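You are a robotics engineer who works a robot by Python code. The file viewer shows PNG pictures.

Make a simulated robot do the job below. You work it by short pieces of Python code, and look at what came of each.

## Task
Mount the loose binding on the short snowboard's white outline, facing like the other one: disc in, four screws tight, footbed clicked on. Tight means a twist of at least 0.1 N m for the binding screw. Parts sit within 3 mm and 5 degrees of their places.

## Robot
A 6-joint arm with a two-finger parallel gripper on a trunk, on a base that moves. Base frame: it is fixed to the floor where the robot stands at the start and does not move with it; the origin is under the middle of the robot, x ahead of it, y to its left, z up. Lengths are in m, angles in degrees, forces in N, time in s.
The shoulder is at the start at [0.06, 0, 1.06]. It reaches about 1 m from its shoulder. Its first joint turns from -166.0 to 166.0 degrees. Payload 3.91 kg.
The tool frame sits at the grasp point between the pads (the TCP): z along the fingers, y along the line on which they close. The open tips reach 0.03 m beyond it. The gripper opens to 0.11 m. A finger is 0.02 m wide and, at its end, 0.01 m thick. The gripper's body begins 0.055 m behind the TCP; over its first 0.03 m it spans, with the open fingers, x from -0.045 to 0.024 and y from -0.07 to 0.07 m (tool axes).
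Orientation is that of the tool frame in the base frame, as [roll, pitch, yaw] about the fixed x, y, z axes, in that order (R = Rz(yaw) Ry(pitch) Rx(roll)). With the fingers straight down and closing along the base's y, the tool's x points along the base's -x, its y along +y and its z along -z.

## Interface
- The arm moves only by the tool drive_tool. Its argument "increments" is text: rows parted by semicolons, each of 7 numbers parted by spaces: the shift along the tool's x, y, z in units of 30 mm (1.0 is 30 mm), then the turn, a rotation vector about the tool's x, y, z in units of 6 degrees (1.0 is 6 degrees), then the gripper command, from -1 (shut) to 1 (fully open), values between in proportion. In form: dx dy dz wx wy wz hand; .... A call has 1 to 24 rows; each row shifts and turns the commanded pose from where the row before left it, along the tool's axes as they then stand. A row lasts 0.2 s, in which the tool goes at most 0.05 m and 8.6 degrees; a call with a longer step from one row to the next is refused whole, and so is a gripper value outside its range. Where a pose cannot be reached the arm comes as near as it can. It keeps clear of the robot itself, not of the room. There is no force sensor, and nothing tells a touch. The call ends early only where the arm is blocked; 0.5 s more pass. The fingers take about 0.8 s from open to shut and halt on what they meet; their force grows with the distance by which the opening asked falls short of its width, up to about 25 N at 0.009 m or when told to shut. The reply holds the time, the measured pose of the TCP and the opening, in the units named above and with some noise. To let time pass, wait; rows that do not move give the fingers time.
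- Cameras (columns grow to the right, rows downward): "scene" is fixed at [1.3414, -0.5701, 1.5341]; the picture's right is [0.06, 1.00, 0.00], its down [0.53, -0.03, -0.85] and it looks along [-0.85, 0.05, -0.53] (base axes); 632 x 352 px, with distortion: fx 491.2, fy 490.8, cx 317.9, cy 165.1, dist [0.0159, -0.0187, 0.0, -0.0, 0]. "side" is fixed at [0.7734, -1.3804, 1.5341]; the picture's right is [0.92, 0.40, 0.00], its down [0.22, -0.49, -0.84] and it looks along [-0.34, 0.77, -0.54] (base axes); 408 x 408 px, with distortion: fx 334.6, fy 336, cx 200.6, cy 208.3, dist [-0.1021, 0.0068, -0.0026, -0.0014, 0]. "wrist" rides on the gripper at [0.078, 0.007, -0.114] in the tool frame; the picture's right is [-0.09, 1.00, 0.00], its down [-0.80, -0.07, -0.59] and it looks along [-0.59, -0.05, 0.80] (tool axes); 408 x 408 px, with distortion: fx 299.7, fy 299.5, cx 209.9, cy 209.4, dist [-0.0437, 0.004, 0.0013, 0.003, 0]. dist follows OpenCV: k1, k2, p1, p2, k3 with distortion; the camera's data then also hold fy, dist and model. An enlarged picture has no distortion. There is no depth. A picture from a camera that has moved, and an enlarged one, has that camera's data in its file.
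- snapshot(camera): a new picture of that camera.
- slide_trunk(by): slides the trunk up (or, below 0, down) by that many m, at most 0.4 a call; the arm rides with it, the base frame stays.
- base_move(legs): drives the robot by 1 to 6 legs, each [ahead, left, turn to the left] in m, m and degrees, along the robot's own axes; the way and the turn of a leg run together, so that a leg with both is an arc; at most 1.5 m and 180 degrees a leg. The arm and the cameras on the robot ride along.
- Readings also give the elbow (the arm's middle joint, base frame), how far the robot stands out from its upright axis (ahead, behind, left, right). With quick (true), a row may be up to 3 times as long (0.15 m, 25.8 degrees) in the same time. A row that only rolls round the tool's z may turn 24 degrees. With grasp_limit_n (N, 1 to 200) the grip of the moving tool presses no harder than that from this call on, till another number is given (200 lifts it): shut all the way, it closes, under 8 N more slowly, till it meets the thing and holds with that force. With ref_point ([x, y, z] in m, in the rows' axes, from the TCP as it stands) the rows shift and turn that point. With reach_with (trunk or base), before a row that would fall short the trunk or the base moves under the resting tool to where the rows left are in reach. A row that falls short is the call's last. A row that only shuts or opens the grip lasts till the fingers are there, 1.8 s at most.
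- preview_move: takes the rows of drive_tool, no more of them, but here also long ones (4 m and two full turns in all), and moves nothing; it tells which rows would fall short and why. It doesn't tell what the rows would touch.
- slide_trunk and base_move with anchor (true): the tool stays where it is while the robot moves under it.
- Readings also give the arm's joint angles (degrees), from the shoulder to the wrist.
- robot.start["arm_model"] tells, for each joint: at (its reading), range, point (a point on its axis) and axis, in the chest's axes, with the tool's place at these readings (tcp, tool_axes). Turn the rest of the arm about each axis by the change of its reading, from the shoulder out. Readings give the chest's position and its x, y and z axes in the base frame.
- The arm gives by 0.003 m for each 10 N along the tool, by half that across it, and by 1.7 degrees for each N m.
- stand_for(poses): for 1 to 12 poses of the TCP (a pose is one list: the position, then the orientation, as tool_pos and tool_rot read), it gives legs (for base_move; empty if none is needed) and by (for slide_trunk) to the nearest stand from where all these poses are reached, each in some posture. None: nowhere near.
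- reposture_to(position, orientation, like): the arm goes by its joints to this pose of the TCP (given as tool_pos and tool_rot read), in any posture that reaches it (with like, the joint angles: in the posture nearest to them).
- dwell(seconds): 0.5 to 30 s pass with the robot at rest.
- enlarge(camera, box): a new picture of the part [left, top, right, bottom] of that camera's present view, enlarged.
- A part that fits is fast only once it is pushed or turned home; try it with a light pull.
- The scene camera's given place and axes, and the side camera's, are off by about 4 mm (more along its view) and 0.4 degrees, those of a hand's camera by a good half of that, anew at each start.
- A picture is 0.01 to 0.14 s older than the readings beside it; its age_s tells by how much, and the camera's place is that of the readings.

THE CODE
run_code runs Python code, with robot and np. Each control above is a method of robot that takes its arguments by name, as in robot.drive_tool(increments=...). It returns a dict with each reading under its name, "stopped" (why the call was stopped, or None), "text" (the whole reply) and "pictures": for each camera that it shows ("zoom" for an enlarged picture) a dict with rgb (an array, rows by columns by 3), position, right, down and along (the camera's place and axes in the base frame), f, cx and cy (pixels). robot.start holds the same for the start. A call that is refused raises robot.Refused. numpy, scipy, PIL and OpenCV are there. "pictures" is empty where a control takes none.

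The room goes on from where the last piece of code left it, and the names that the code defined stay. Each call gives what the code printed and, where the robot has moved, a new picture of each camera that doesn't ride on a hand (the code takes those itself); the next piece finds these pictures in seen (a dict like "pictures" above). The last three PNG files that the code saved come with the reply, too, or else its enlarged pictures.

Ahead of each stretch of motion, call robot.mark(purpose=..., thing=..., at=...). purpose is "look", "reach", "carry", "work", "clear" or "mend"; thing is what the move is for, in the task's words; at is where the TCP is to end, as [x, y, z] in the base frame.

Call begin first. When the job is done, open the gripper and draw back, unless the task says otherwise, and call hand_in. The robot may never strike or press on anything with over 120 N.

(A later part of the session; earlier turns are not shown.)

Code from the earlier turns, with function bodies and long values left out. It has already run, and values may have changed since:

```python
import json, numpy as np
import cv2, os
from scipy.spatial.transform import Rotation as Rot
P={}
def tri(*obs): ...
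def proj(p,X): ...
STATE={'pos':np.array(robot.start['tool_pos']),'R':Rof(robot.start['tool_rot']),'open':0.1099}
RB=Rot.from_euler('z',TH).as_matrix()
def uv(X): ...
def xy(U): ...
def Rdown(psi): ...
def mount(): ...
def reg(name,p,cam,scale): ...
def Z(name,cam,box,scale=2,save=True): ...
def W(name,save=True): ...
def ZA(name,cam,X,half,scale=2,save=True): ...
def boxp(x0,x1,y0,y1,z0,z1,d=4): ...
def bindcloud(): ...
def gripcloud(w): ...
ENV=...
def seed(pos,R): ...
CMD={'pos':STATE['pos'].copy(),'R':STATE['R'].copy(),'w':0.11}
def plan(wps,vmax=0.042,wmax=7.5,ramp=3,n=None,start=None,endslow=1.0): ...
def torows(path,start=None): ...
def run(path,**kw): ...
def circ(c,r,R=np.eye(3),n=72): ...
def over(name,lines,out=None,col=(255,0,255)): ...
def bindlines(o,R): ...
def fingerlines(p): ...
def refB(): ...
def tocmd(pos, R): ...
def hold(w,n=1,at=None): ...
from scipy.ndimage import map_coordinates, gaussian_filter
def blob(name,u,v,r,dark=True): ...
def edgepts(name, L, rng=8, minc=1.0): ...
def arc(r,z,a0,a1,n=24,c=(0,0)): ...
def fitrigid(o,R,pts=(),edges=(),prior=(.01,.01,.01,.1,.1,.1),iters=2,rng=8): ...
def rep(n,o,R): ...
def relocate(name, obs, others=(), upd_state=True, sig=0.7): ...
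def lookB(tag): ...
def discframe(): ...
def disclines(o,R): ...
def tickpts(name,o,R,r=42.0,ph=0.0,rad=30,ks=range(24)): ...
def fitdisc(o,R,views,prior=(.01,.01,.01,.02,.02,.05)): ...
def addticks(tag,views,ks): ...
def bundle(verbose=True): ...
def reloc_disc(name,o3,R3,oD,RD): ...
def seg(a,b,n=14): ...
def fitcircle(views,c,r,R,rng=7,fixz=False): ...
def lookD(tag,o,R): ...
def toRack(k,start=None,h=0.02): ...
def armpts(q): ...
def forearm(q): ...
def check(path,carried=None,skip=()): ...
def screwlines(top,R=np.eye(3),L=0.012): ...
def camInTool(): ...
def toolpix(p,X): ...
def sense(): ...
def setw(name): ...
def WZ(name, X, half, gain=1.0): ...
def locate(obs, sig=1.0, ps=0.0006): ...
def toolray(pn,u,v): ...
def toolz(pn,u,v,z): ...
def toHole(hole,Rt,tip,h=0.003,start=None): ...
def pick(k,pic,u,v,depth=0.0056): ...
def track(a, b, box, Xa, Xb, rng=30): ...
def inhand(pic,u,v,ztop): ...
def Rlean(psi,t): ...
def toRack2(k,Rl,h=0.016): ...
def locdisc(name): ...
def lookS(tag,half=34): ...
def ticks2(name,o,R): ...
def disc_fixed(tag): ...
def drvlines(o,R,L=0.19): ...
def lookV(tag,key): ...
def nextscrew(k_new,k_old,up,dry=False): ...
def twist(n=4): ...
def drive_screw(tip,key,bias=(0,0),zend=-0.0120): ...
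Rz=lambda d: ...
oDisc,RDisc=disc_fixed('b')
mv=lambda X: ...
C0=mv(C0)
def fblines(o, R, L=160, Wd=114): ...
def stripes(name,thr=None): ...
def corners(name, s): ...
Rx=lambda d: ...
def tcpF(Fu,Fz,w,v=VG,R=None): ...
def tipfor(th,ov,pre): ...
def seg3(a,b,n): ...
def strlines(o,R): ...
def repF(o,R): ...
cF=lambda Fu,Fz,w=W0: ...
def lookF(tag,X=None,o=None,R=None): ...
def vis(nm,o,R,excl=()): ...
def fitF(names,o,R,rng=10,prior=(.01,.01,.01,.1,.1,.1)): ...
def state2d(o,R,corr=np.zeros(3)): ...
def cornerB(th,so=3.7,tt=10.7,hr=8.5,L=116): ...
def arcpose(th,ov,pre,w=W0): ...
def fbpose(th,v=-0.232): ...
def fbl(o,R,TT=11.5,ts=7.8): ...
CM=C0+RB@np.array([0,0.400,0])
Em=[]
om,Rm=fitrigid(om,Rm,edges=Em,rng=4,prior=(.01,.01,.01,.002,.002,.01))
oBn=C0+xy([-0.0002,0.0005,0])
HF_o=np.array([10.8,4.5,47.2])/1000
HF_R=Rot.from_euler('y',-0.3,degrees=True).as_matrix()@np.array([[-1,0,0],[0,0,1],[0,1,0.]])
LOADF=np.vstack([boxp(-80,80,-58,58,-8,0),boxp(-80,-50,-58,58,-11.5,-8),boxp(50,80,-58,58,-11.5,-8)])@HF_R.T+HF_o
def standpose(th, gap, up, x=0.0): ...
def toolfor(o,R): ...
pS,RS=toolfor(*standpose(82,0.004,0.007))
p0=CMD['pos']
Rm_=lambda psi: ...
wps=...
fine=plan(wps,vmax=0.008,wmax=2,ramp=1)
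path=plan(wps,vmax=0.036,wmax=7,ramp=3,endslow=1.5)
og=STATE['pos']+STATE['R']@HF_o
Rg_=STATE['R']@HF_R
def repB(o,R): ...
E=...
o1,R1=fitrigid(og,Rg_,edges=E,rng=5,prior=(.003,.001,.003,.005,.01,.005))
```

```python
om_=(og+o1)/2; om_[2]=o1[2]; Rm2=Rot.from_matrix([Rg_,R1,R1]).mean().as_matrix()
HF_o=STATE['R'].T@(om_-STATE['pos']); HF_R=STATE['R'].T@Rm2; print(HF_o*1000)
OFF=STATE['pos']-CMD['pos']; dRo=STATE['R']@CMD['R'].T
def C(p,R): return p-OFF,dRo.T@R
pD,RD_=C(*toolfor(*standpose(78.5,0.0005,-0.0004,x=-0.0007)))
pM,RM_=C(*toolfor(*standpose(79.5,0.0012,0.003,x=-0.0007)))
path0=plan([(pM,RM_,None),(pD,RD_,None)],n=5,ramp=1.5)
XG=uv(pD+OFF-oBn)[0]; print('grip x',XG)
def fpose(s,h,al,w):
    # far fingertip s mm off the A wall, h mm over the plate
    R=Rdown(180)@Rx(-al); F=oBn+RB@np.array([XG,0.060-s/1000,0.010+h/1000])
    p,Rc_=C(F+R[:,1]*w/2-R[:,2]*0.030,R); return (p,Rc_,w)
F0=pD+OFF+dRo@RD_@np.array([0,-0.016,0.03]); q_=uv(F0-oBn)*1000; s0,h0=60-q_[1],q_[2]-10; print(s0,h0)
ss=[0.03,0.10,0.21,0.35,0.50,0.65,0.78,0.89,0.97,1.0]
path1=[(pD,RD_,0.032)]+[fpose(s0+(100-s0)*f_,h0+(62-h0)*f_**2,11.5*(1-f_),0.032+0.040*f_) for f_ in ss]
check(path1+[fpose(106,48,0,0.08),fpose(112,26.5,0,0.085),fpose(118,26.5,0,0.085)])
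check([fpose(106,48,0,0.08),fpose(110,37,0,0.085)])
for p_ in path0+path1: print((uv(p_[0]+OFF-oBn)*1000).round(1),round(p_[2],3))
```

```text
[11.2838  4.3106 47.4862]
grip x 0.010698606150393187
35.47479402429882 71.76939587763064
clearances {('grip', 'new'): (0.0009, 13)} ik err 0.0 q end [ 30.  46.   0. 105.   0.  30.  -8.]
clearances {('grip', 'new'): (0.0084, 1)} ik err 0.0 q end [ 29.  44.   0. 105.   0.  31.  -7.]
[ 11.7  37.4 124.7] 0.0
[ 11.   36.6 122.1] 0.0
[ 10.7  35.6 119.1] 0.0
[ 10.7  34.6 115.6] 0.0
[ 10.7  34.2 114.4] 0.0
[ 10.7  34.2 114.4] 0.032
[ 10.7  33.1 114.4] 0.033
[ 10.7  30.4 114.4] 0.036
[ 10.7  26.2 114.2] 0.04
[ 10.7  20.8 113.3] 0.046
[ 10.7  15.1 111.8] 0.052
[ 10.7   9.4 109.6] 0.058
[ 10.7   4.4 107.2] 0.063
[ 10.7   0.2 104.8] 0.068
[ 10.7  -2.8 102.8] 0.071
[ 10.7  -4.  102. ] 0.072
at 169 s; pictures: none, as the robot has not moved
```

```python
robot.mark(purpose='carry',thing='footbed',at=[float(x) for x in path1[-1][0]])
r=run(path0+path1)
og,Rg_=standpose(37,0.002,0,x=-0.0007)
W('w0'); ZA('d0','side',og,38); ZA('c0','scene',og,64)
for nm in('w0','d0','c0'): over(nm,fbl(og,Rg_)[:1]+strlines(og,Rg_)[:7],'o_'+nm)
```

```text
t 173.7 stopped None uv [ 0.5667 -0.5315  0.9506] psi -179.87 z-axis [-0.0017 -0.007  -1.    ] open 0.0726 q [28.7, 40.3, 0.0, 105.0, -0.8, 34.7, -5.6]
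  meas uv [ 0.5663 -0.5315  0.9508] meas-cmd mm [ 2.67 -0.93  3.71] deg [-0.5   0.01  0.14]
at 174 s; pictures: scene, side, o_w0.png, o_d0.png, o_c0.png
```

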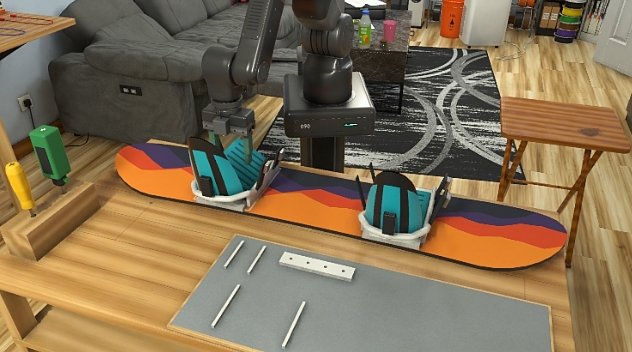

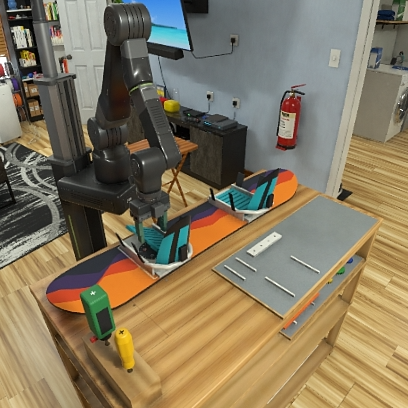

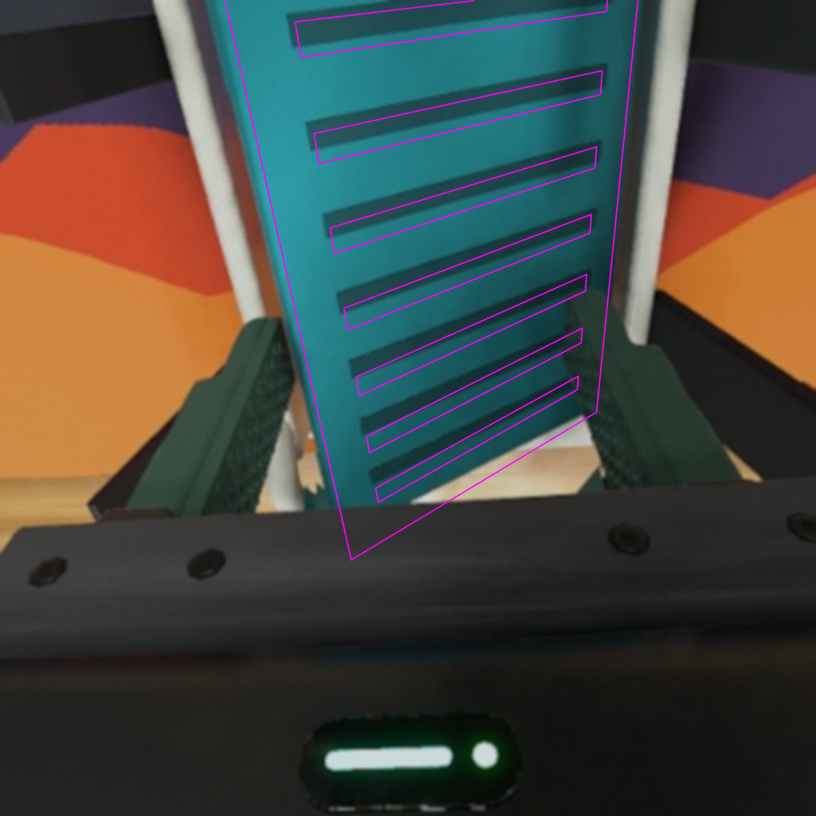

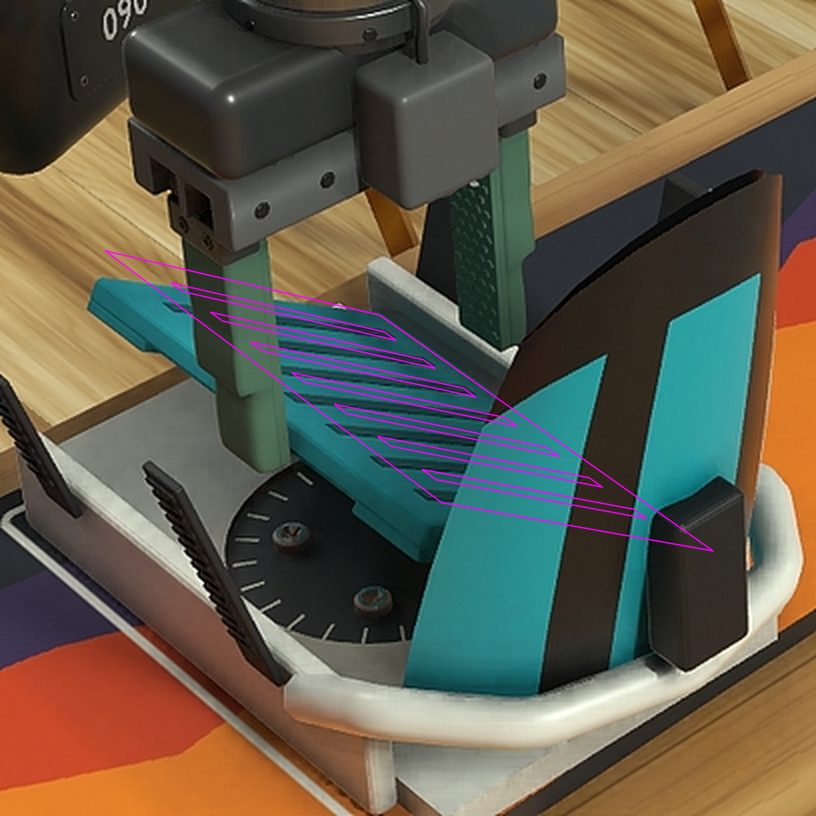

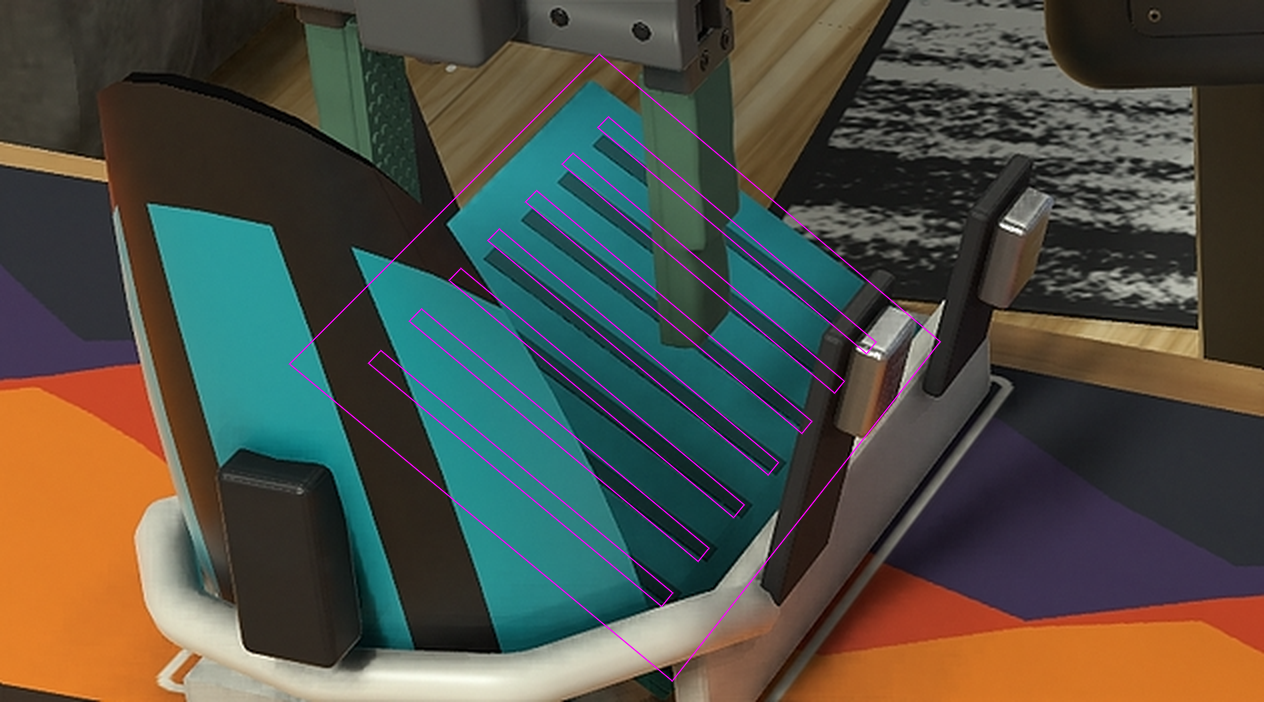

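```python
og,Rg_=standpose(33,0.0,0,x=-0.0007)
ow,Rw_=fitF(['w0'],og,Rg_,rng=10,prior=(.004,.004,.004,.05,.02,.02)); repB(ow,Rw_)
def visE(nm,spec):
    E=[]
    for k_,(ya,yb) in spec.items():
        for s_ in(-3,3): E.append((nm,seg3([20*k_+s_,ya,0],[20*k_+s_,yb,0],7)))
    return E
E=visE('c0',{3:(20,40),2:(0,40),1:(-25,40),0:(-40,40),-1:(-40,-10),-2:(-42,-25),-3:(0,30)})+[('c0',seg3([20*k_-1,-45,0],[20*k_+1,-45,0],3)) for k_ in(0,-1,-2,-3)]+[('c0',seg3([20*k_-1,45,0],[20*k_+1,45,0],3)) for k_ in(2,1,0)]
E+=visE('d0',{-2:(0,40),-1:(-25,40),0:(-35,35),1:(-40,15),2:(-40,-5)})+[('d0',seg3([20*k_-1,-45,0],[20*k_+1,-45,0],3)) for k_ in(1,2,3,-3)]+[('d0',seg3([20*k_-1,45,0],[20*k_+1,45,0],3)) for k_ in(-1,-2,-3)]
o1,R1=fitrigid(ow,Rw_,edges=E,rng=5,prior=(.003,.003,.003,.02,.01,.01)); repB(o1,R1)
corr=o1-ow; print('hand corr',uv(corr)*1000)
F=STATE['pos']+corr+STATE['R']@np.array([0,-STATE['open']/2,0.03]); q_=uv(F-oBn)*1000; print('tip s,h',60-q_[1],q_[2]-10)
q_=uv(o1+R1@np.array([0.011,-0.058,-0.008])-oBn)*1000; print('corner s,h',60-q_[1],q_[2]-10)
over('c0',strlines(o1,R1)[:7]+fbl(o1,R1)[:1],'o_c0'); over('d0',strlines(o1,R1)[:7]+fbl(o1,R1),'o_d0')
ZA('d1','side',F,14); over('d1',fingerlines('d1')+fbl(o1,R1)[:2])
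```

```text
fit rms 0.16 n 127 pt res []
fit rms 0.15 n 120 pt res []
fb [ 552.4 -514.6  899.3] x axis [ 1.     0.002 -0.006] y axis [-0.005  0.844 -0.536] tilt 32.4
fb in binding mm [-2.37 11.22 50.72] rot [-32.41   0.36   0.12]
   toe low top-corner [-82.7  60.   20.1]
   heel low top-corner [77.3 60.3 19.1]
   toe standoff [-82.7  53.9  10.4]
   heel standoff [77.3 54.2  9.4]
   free under corner [-12.1 -42.1  75.1]
fit rms 0.44 n 200 pt res []
fb in binding mm [-2.06 11.09 50.5 ] rot [-32.5    0.02   0.17]
   toe low top-corner [-82.2  59.8  19.4]
   heel low top-corner [77.8 60.2 19.3]
   toe standoff [-82.2  53.6   9.7]
   heel standoff [77.8 54.1  9.6]
   free under corner [-11.9 -42.2  74.9]
hand corr [ 0.3087 -0.13   -0.2173]
tip s,h 102.28541484920854 62.29466216271916
corner s,h 102.09698549270766 64.91329466673989
at 174 s; pictures: o_c0.png, o_d0.png, d1.png
```

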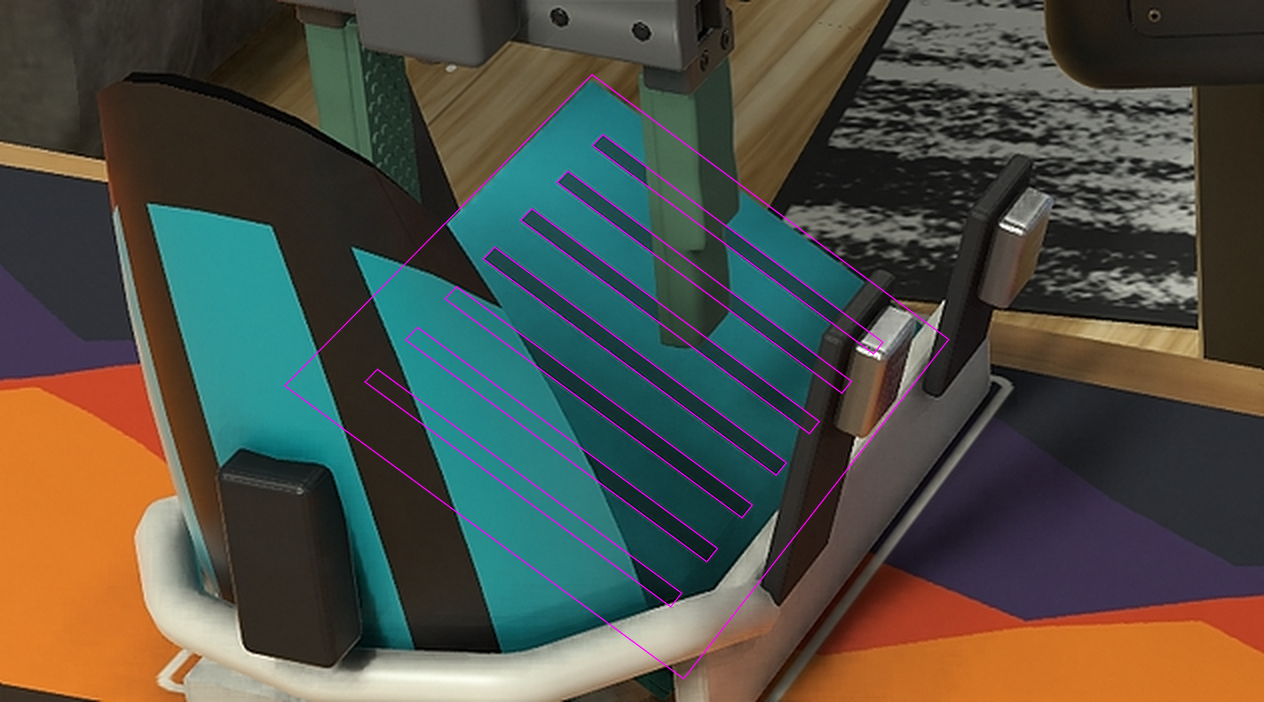

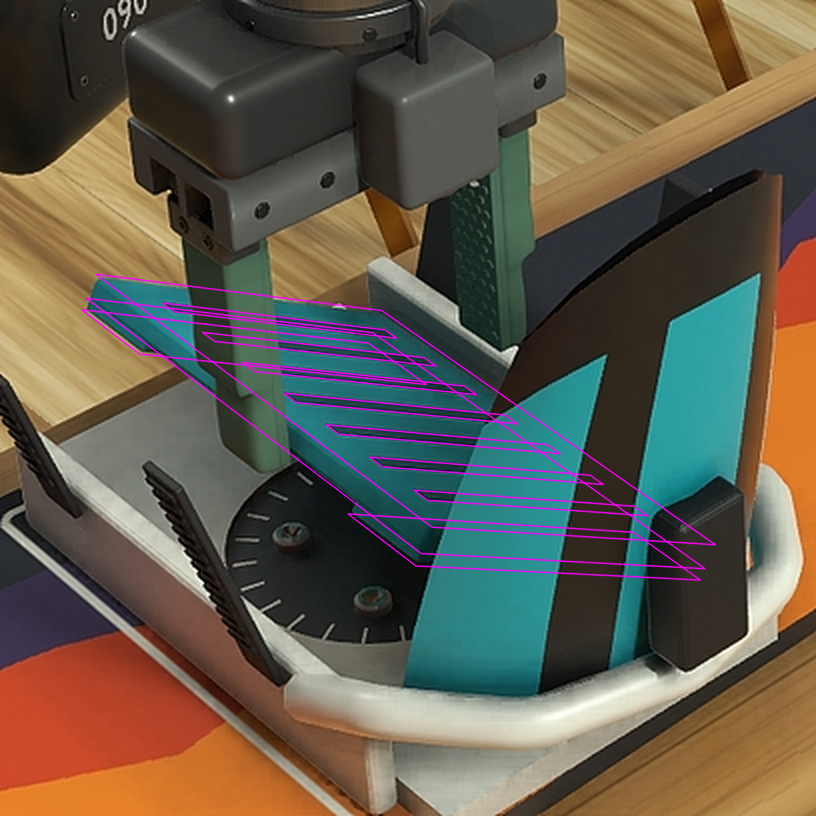

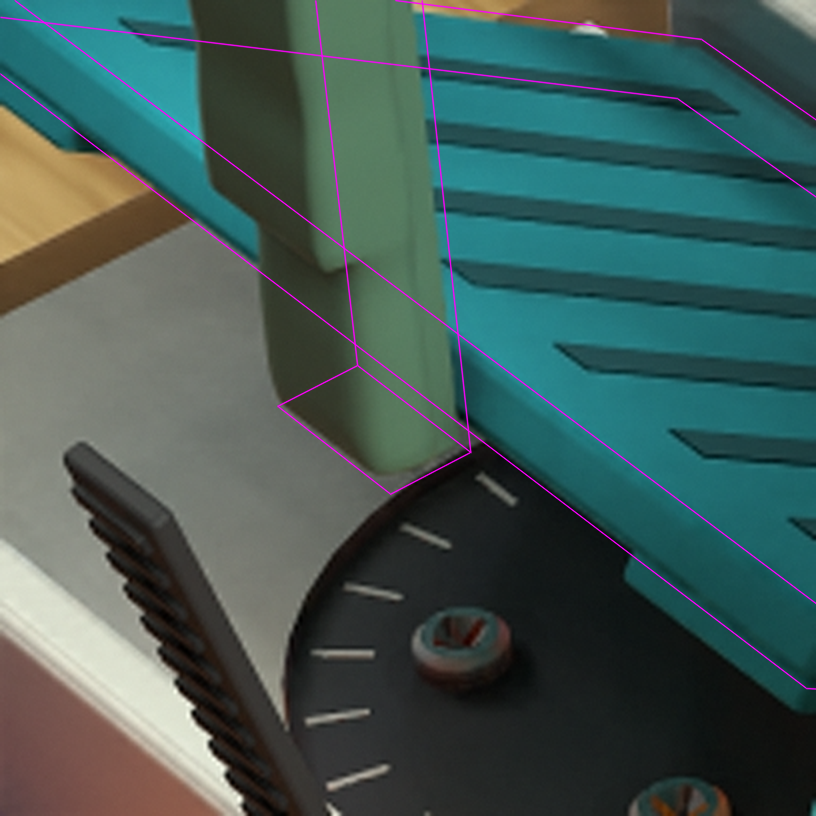

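```python
def cornerP(th):
    t=np.radians(th); return np.array([116*np.cos(t)+8*np.sin(t),116*np.sin(t)+3.5*np.cos(t)-0.3])
c0_=cornerP(32.5); p0=CMD['pos'].copy(); R0=CMD['R'].copy(); w_=CMD['w']
def at(th,pre):
    t=np.radians(th); d=cornerP(th)-pre*np.array([np.cos(t),np.sin(t)])-c0_
    return (p0+xy([0,-d[0]/1000,d[1]/1000]),R0,w_)
path=[at(th,pre) for th,pre in [(32.2,1.5),(31,2.5),(28.5,2.8),(25,2.8),(21.5,2.8),(18.3,2.8),(16,2.8),(14.6,2.8),(14.2,2.8)]]
print([(uv(p_[0]-p0)*1000).round(1) for p_ in path]); print('tip h end',62.3+(path[-1][0]-p0)[2]*1000)
robot.mark(purpose='carry',thing='footbed',at=[float(x) for x in path[-1][0]])
r=run(path)
og,Rg_=standpose(14.2,0.0,0,x=-0.002)
W('w0'); ZA('d0','side',og,38); ZA('c0','scene',og,64)
for nm in('w0','d0','c0'): over(nm,fbl(og,Rg_)[:1]+strlines(og,Rg_)[:7],'o_'+nm)
```

```text
[array([ 0. ,  1. , -1.3]), array([-0. ,  0.7, -3.8]), array([-0. , -1.2, -8.2]), array([ -0. ,  -3.8, -14.3]), array([  0. ,  -6.1, -20.5]), array([ -0. ,  -7.9, -26.4]), array([ -0. ,  -8.9, -30.7]), array([ -0. ,  -9.4, -33.4]), array([ -0. ,  -9.6, -34.1])]
tip h end 28.183230177536743
t 175.6 stopped None uv [ 0.5638 -0.5401  0.9163] psi -179.77 z-axis [ 0.0018 -0.0017 -1.    ] open 0.0722 q [30.1, 45.3, 0.0, 104.9, -0.3, 29.7, -7.3]
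  meas uv [ 0.5639 -0.5401  0.9161] meas-cmd mm [0.26 0.   3.08] deg [-0.25 -0.21  0.18]
at 176 s; pictures: scene, side, o_w0.png, o_d0.png, o_c0.png
```

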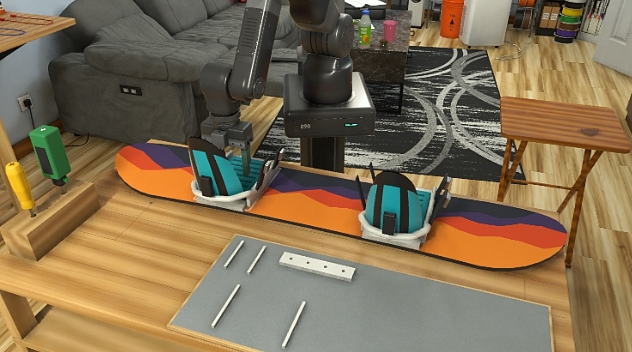

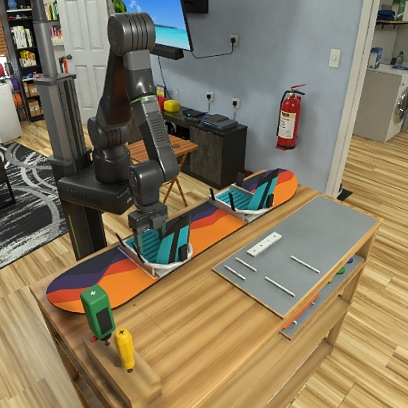

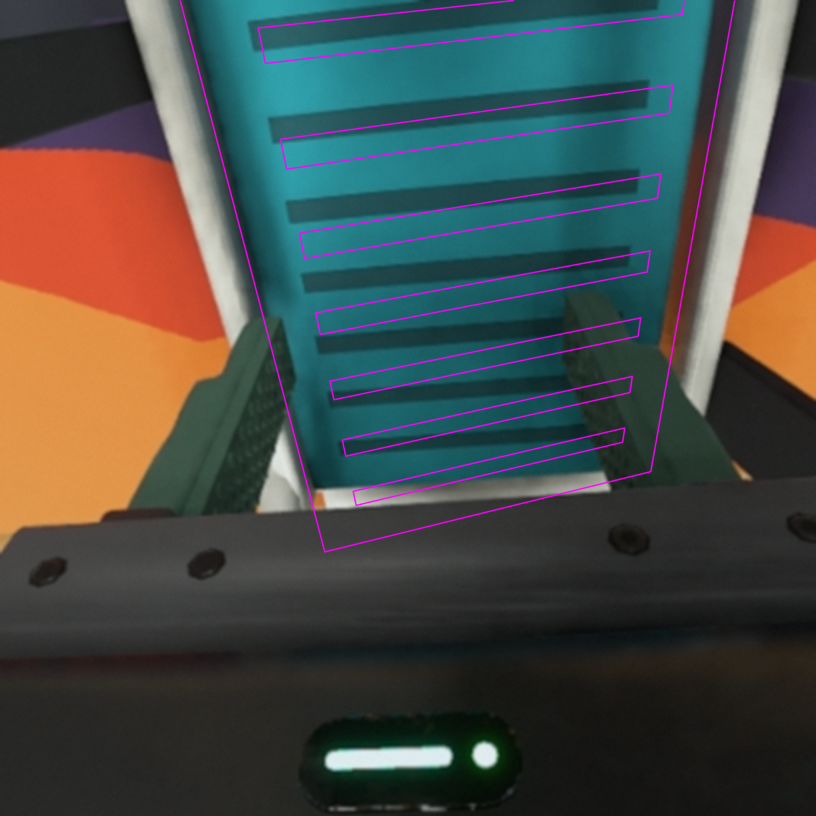

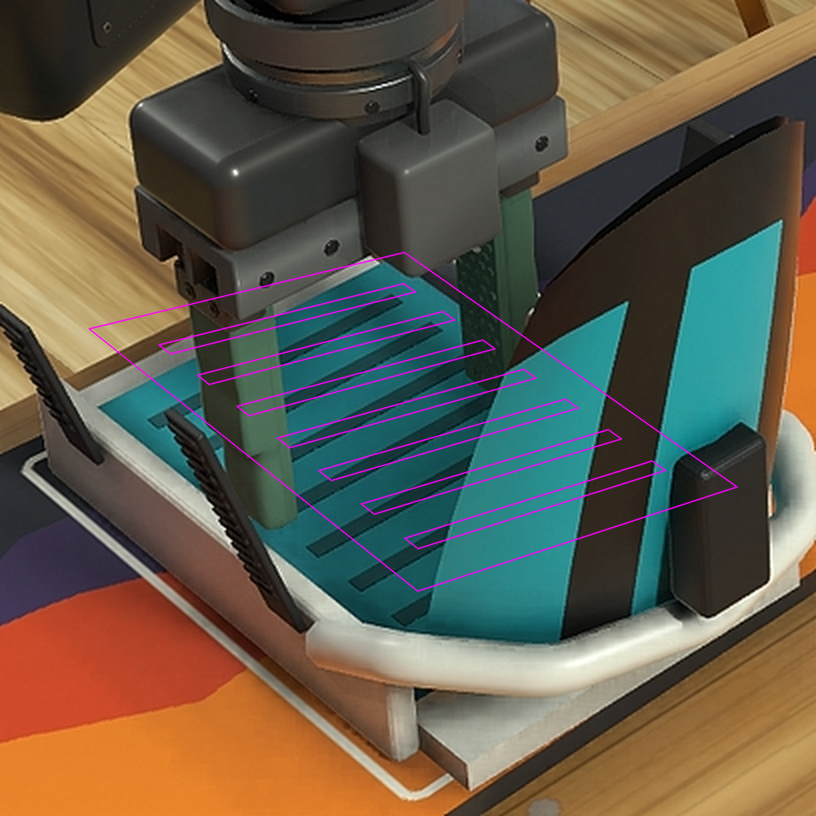

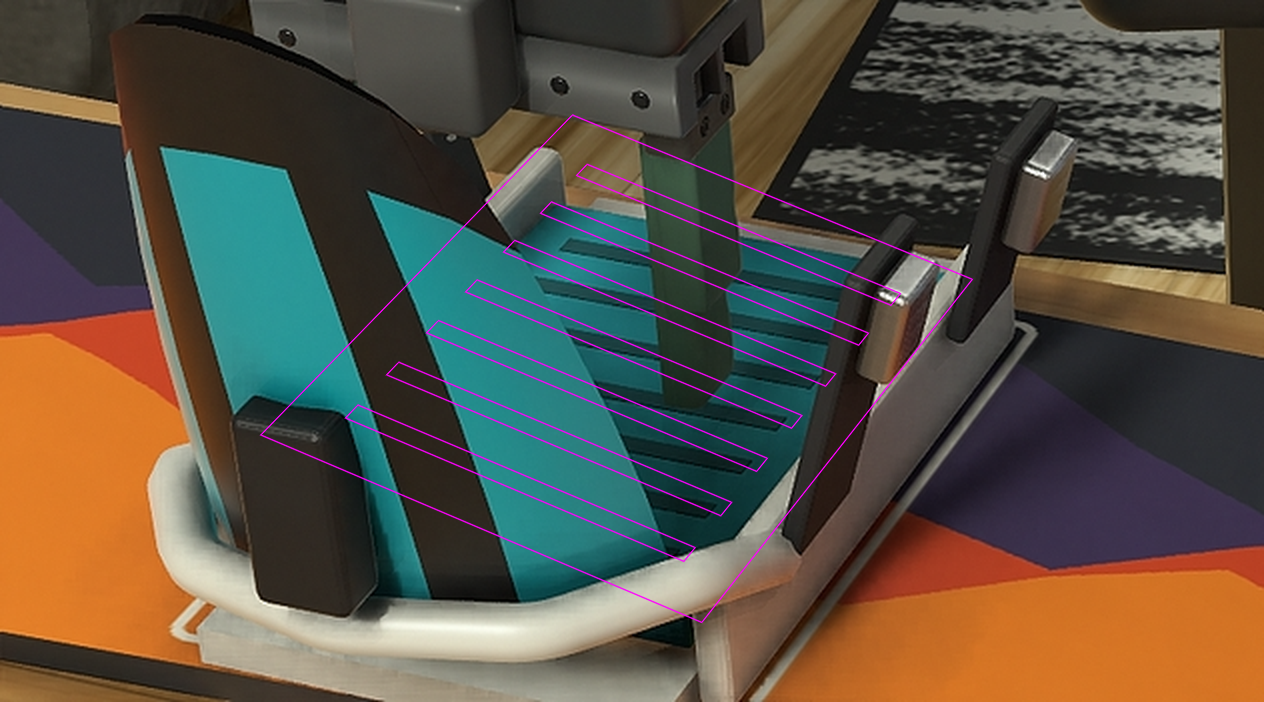

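```python
og,Rg_=oBn+xy([-0.002,-0.002,0.0215]),RB.copy()
def Eflat(c,d):
    E=visE(c,{3:(30,42),2:(15,42),1:(10,42),0:(28,42),-1:(-22,-12),-2:(-33,-15),-3:(-40,-17)})+visE(c,{-1:(18,33),-2:(14,28),-3:(10,26)})+[(c,seg3([20*k_-1,45,0],[20*k_+1,45,0],3)) for k_ in(2,1,0)]+[(c,seg3([-61,-45,0],[-59,-45,0],3))]
    E+=visE(d,{-3:(5,42),-2:(-5,42),-1:(-15,32),0:(-25,25),1:(-35,15),2:(-42,-5),3:(-42,-25)})+[(d,seg3([20*k_-1,-45,0],[20*k_+1,-45,0],3)) for k_ in(1,2,3,-3)]+[(d,seg3([20*k_-1,45,0],[20*k_+1,45,0],3)) for k_ in(-2,-3)]
    return E
ow,Rw_=fitF(['w0'],og,Rg_,rng=12,prior=(.004,.004,.004,.01,.01,.02)); repB(ow,Rw_)
o1,R1=fitrigid(ow,Rw_,edges=Eflat('c0','d0'),rng=5,prior=(.003,.003,.003,.01,.01,.01)); repB(o1,R1)
for nm in('c0','d0'): over(nm,strlines(o1,R1)[:7]+bindlines(oBn,RB)[:1]+bindlines(oBn,RB)[3:],'o_'+nm)
over('w0',strlines(ow,Rw_)[:7]+fbl(ow,Rw_)[:1]+bindlines(oBn+ow-o1,RB)[3:],'o_w0')
```

```text
fit rms 0.19 n 122 pt res []
fit rms 0.11 n 114 pt res []
fb [ 551.7 -528.2  871.2] x axis [ 1.     0.004 -0.001] y axis [-0.004  1.     0.001] tilt 0.1
fb in binding mm [-3.07 -2.42 22.69] rot [0.05 0.06 0.23]
   toe low top-corner [-83.3  55.3  22.8]
   heel low top-corner [76.7 55.9 22.6]
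   toe standoff [-83.3  55.3  11.3]
   heel standoff [76.7 55.9 11.1]
   free under corner [-12.8 -60.5  14.7]
fit rms 0.47 n 249 pt res []
fb in binding mm [-2.41 -2.   22.23] rot [0.02 0.   0.2 ]
   toe low top-corner [-82.6  55.7  22.3]
   heel low top-corner [77.4 56.3 22.3]
   toe standoff [-82.6  55.7  10.8]
   heel standoff [77.4 56.3 10.8]
   free under corner [-12.2 -60.   14.2]
at 176 s; pictures: o_c0.png, o_d0.png, o_w0.png
```

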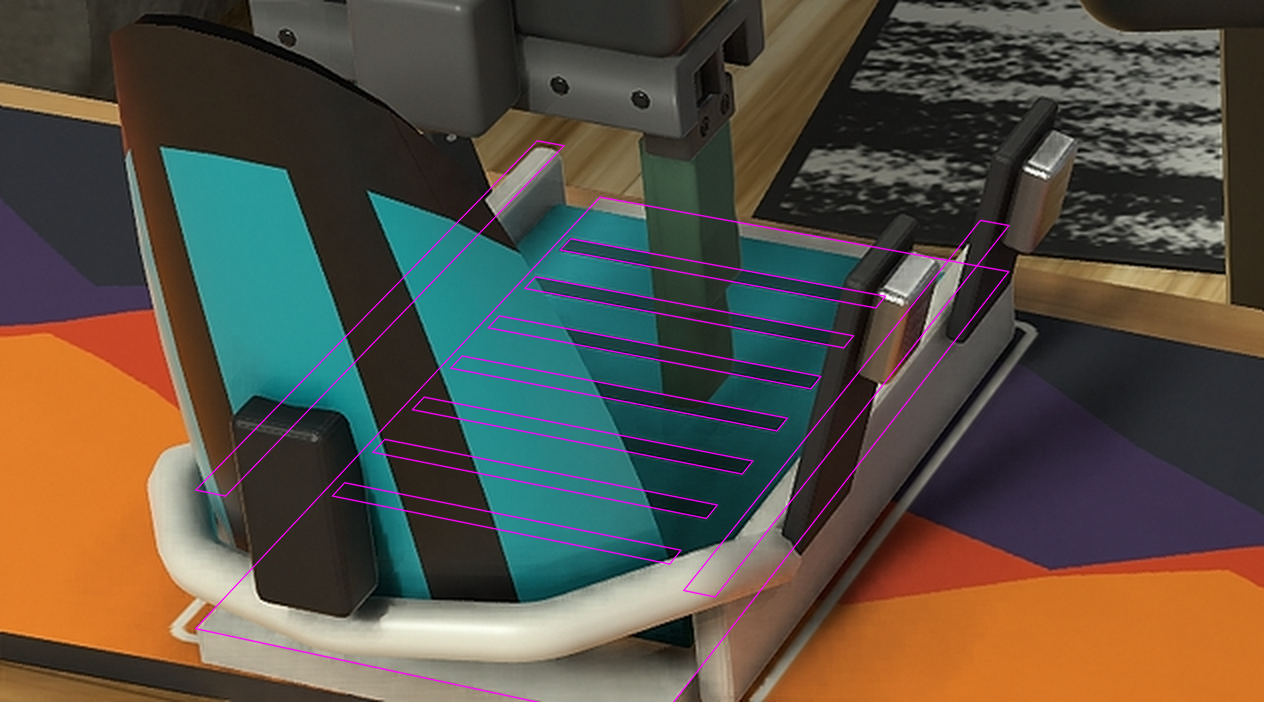

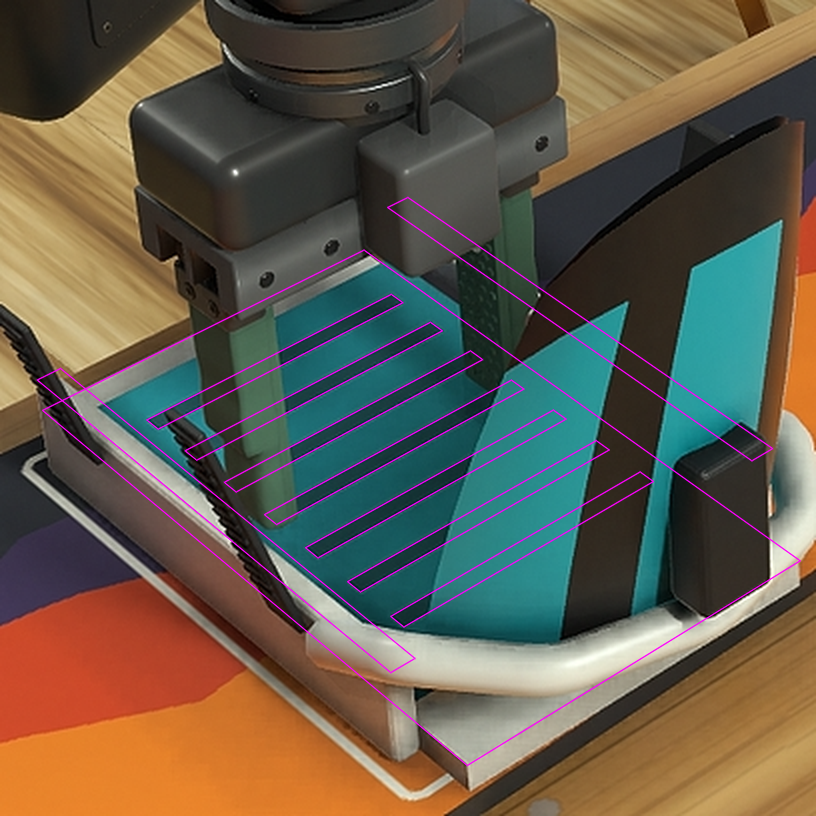

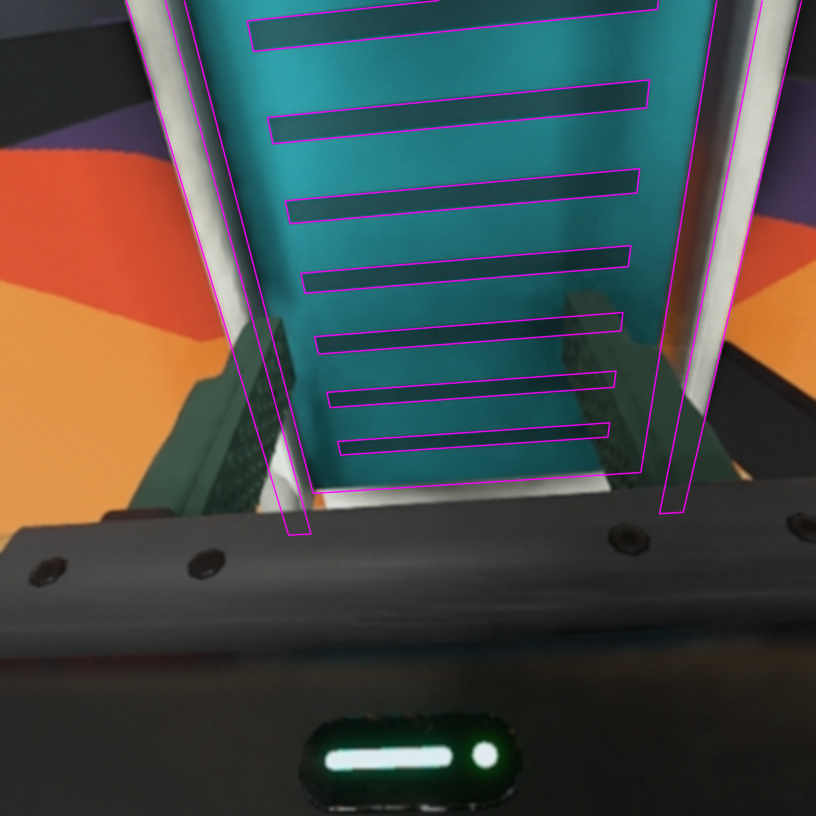

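```python
Xm,e_=tri(('m1',237,630),('m2',528,628)); print('mounted plate heel corner rel. its footbed',uv(Xm-om)*1000,e_)
corr=o1-ow; OFF=STATE['pos']+corr-CMD['pos']; dRo=STATE['R']@CMD['R'].T; print('off',uv(OFF)*1000)
Rv_=dRo.T@Rdown(180)
tg=o1+xy([0.002,0,0.030+0.0025])-OFF
p0=CMD['pos'].copy()
path=plan([(p0+0.6*(tg-p0)*[1,1,0.35],None,None),(tg,Rv_,None)],n=4,ramp=1.5)
robot.mark(purpose='reach',thing='footbed',at=[float(x) for x in tg])
r=run(path)
def lookFlat(o,R):
    W('w0',save=False) ; ZA('d0','side',oBn+[0,0,0.03],38,save=False); ZA('c0','scene',oBn+[0,0,0.03],64,save=False)
    ow,Rw_=fitF(['w0'],o,R,rng=10,prior=(.004,.004,.004,.01,.01,.02))
    E=[e for n in('c0','d0') for e in vis2(n,o,R)]
    o1,R1=fitrigid(o,R,edges=E,rng=9,prior=(.003,.003,.003,.01,.01,.01),iters=3)
    print('still cams: fb in binding',(uv(o1-oBn)*1000).round(2),Rot.from_matrix(RB.T@R1).as_euler('xyz',degrees=True).round(2))
    tips=[Rw_.T@(STATE['pos']+STATE['R']@np.array([0,s_*(STATE['open']/2+0.005),0.03])-ow)*1000 for s_ in(-1,1)]; print('tips in footbed frame',np.round(tips,2))
    print('hand off',(uv(STATE['pos']+o1-ow-CMD['pos'])*1000).round(2))
    for nm in('c0','d0'): over(nm,strlines(o1,R1)[:7]+bindlines(oBn,RB)[:1],'o_'+nm)
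    over('w0',strlines(ow,Rw_)[:7],'o_w0')
    return o1,R1,ow,Rw_
def vis2(nm,o,R):
    # stripe edges that are really seen: dark teal inside, lighter teal outside
    im=gaussian_filter(P[nm]['big'].astype(float),(1,1,0)); out=[]
    def col(X):
        q=proj(nm,o+R@np.array(X)/1000); return im[int(np.clip(q[1],0,im.shape[0]-1)),int(np.clip(q[0],0,im.shape[1]-1))]
    teal=lambda c:c[1]-c[0]>12 and c[2]-c[0]>12
    for k_ in range(-3,4):
        ys=[y for y in np.arange(-42,43,4.) if all(teal(col((20*k_+d,y+e,0))) for d in(-9,9) for e in(-3,3)) and min(col((20*k_+d,y,0))[1] for d in(-2,0,2))<0.8*min(col((20*k_-9,y,0))[1],col((20*k_+9,y,0))[1])]
        if len(ys)>=3:
            for s_ in(-3,3): out.append((nm,np.array([(20*k_+s_,y,0) for y in ys])/1000))
        for s_ in(-1,1):
            if 42*s_ in ys and teal(col((20*k_,s_*51,0))): out.append((nm,seg3([20*k_-1,s_*45,0],[20*k_+1,s_*45,0],3)))
    return out
o1,R1,ow,Rw_=lookFlat(o1,R1)
```

```text
mounted plate heel corner rel. its footbed [104.7761 -59.597  -12.0379] [0.1, 0.1]
off [0.9209 0.4302 2.6237]
t 177.0 stopped None uv [ 0.553  -0.5288  0.9036] psi -179.77 z-axis [ 0.0018 -0.0035 -1.    ] open 0.0722 q [28.6, 46.3, 0.0, 107.2, -0.4, 26.4, -5.8]
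  meas uv [ 0.5537 -0.5292  0.9035] meas-cmd mm [ 0.25 -0.95  2.83] deg [-0.42 -0.26  0.34]
fit rms 0.23 n 130 pt res []
fit rms 0.22 n 129 pt res []
fb [ 553.1 -529.1  871. ] x axis [ 1.     0.003 -0.005] y axis [-0.004  1.    -0.002] tilt 0.3
fit rms 0.4 n 249 pt res []
still cams: fb in binding [-2.35 -2.01 22.28] [0.08 0.02 0.22]
tips in footbed frame [[  0.64 -41.29   2.53]
 [  0.7   40.91   2.49]]
hand off [-0.36  0.33  2.68]
at 177 s; pictures: scene, side, o_c0.png, o_d0.png, o_w0.png
```

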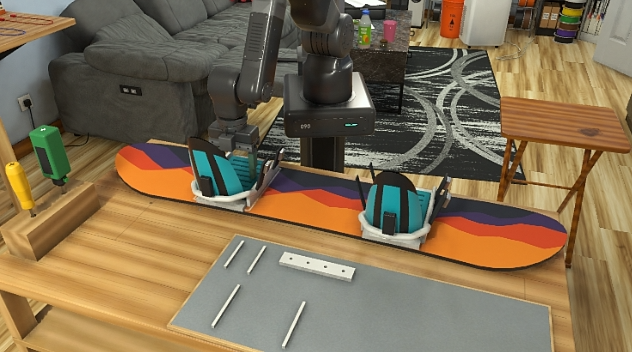

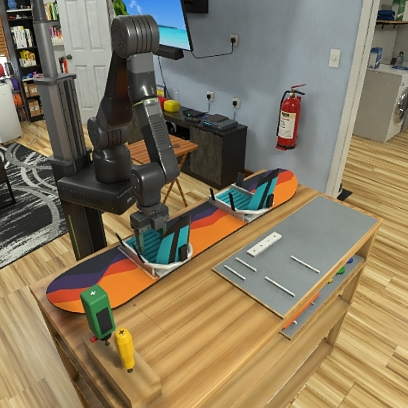

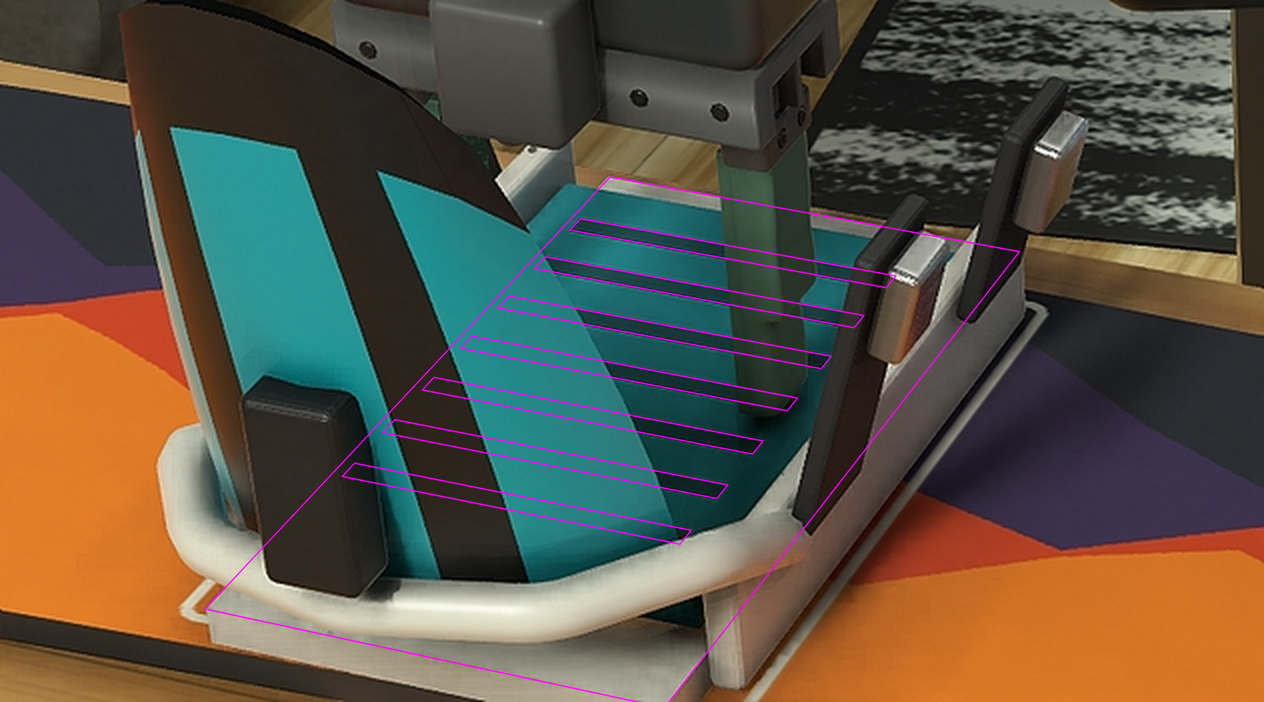

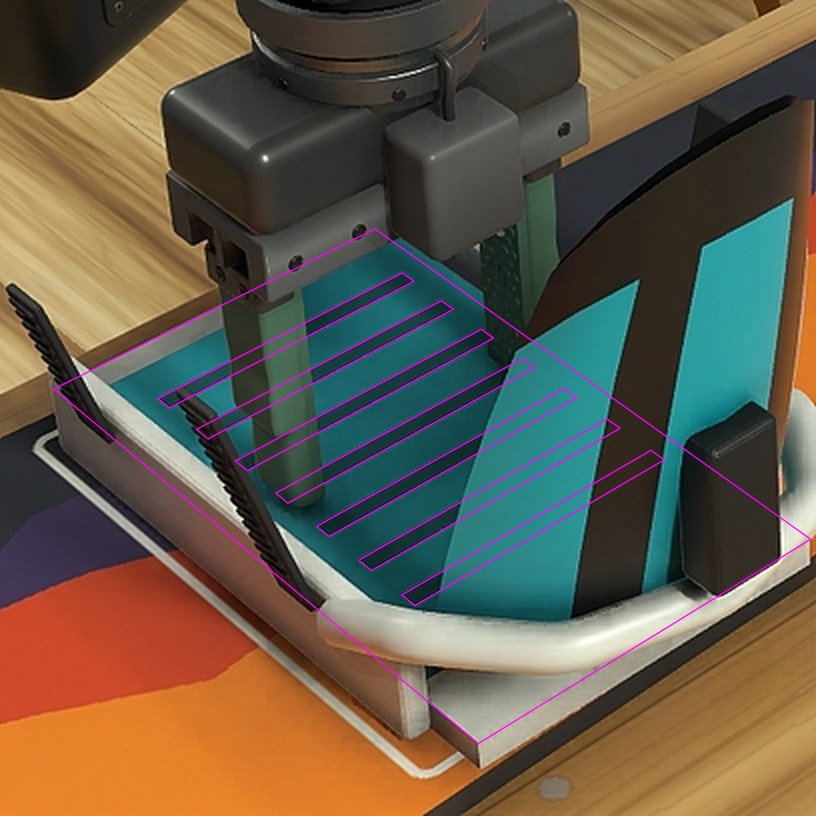

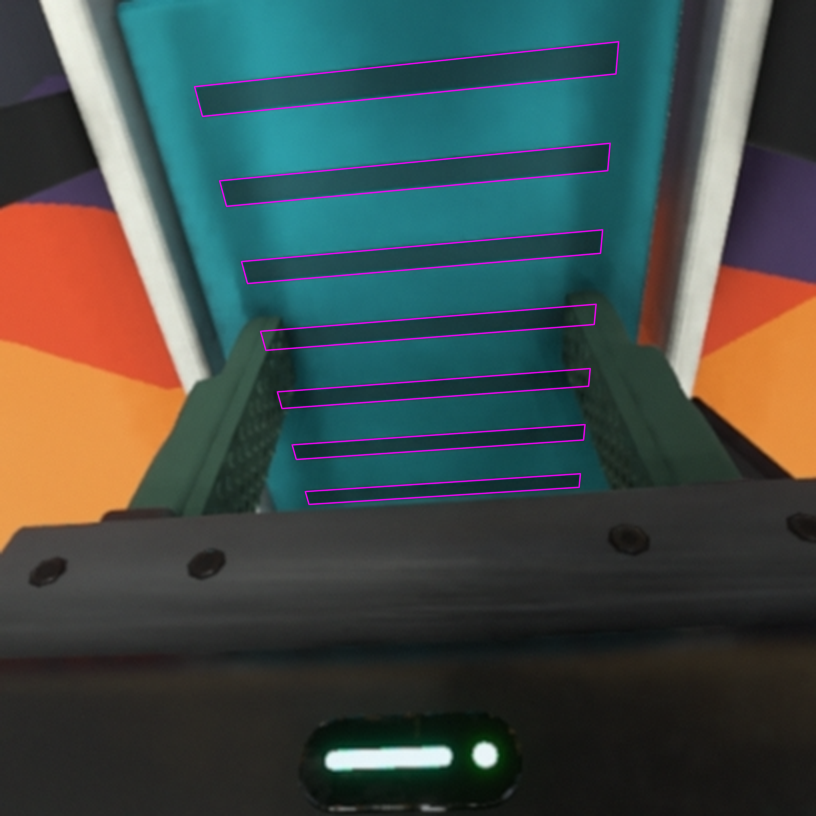

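```python
p0=CMD['pos'].copy(); R0=CMD['R'].copy(); w_=CMD['w']
d=xy([0.0028,0.0024,0]); dn=np.array([0,0,-0.0043])
path=[(p0+a_*dn+b_*d,R0,w_) for a_,b_ in [(0.55,0),(0.9,0),(1,0.1),(1,0.45),(1,0.8),(1,1)]]
robot.mark(purpose='work',thing='footbed',at=[float(x) for x in path[-1][0]])
r=run(path)
o1,R1,ow,Rw_=lookFlat(o1+0.5*d,R1)
```

```text
t 178.5 stopped None uv [ 0.5566 -0.5255  0.8998] psi 179.73 z-axis [-0.0018 -0.0017 -1.    ] open 0.0722 q [28.2, 47.0, 0.0, 106.6, -0.1, 26.5, -5.2]
  meas uv [ 0.5563 -0.5259  0.8999] meas-cmd mm [ 0.03 -0.05  3.54] deg [-0.27 -0.07 -0.07]
fit rms 0.16 n 121 pt res []
fit rms 0.15 n 128 pt res []
fb [ 553.1 -526.7  870.2] x axis [ 1.     0.005 -0.005] y axis [-0.005  1.    -0.   ] tilt 0.3
fit rms 0.4 n 235 pt res []
still cams: fb in binding [-0.7  -0.1  21.02] [0.12 0.03 0.15]
tips in footbed frame [[  2.77 -40.32  -0.29]
 [  3.56  41.88  -0.27]]
hand off [1.07 0.73 2.92]
at 179 s; pictures: scene, side, o_c0.png, o_d0.png, o_w0.png
```

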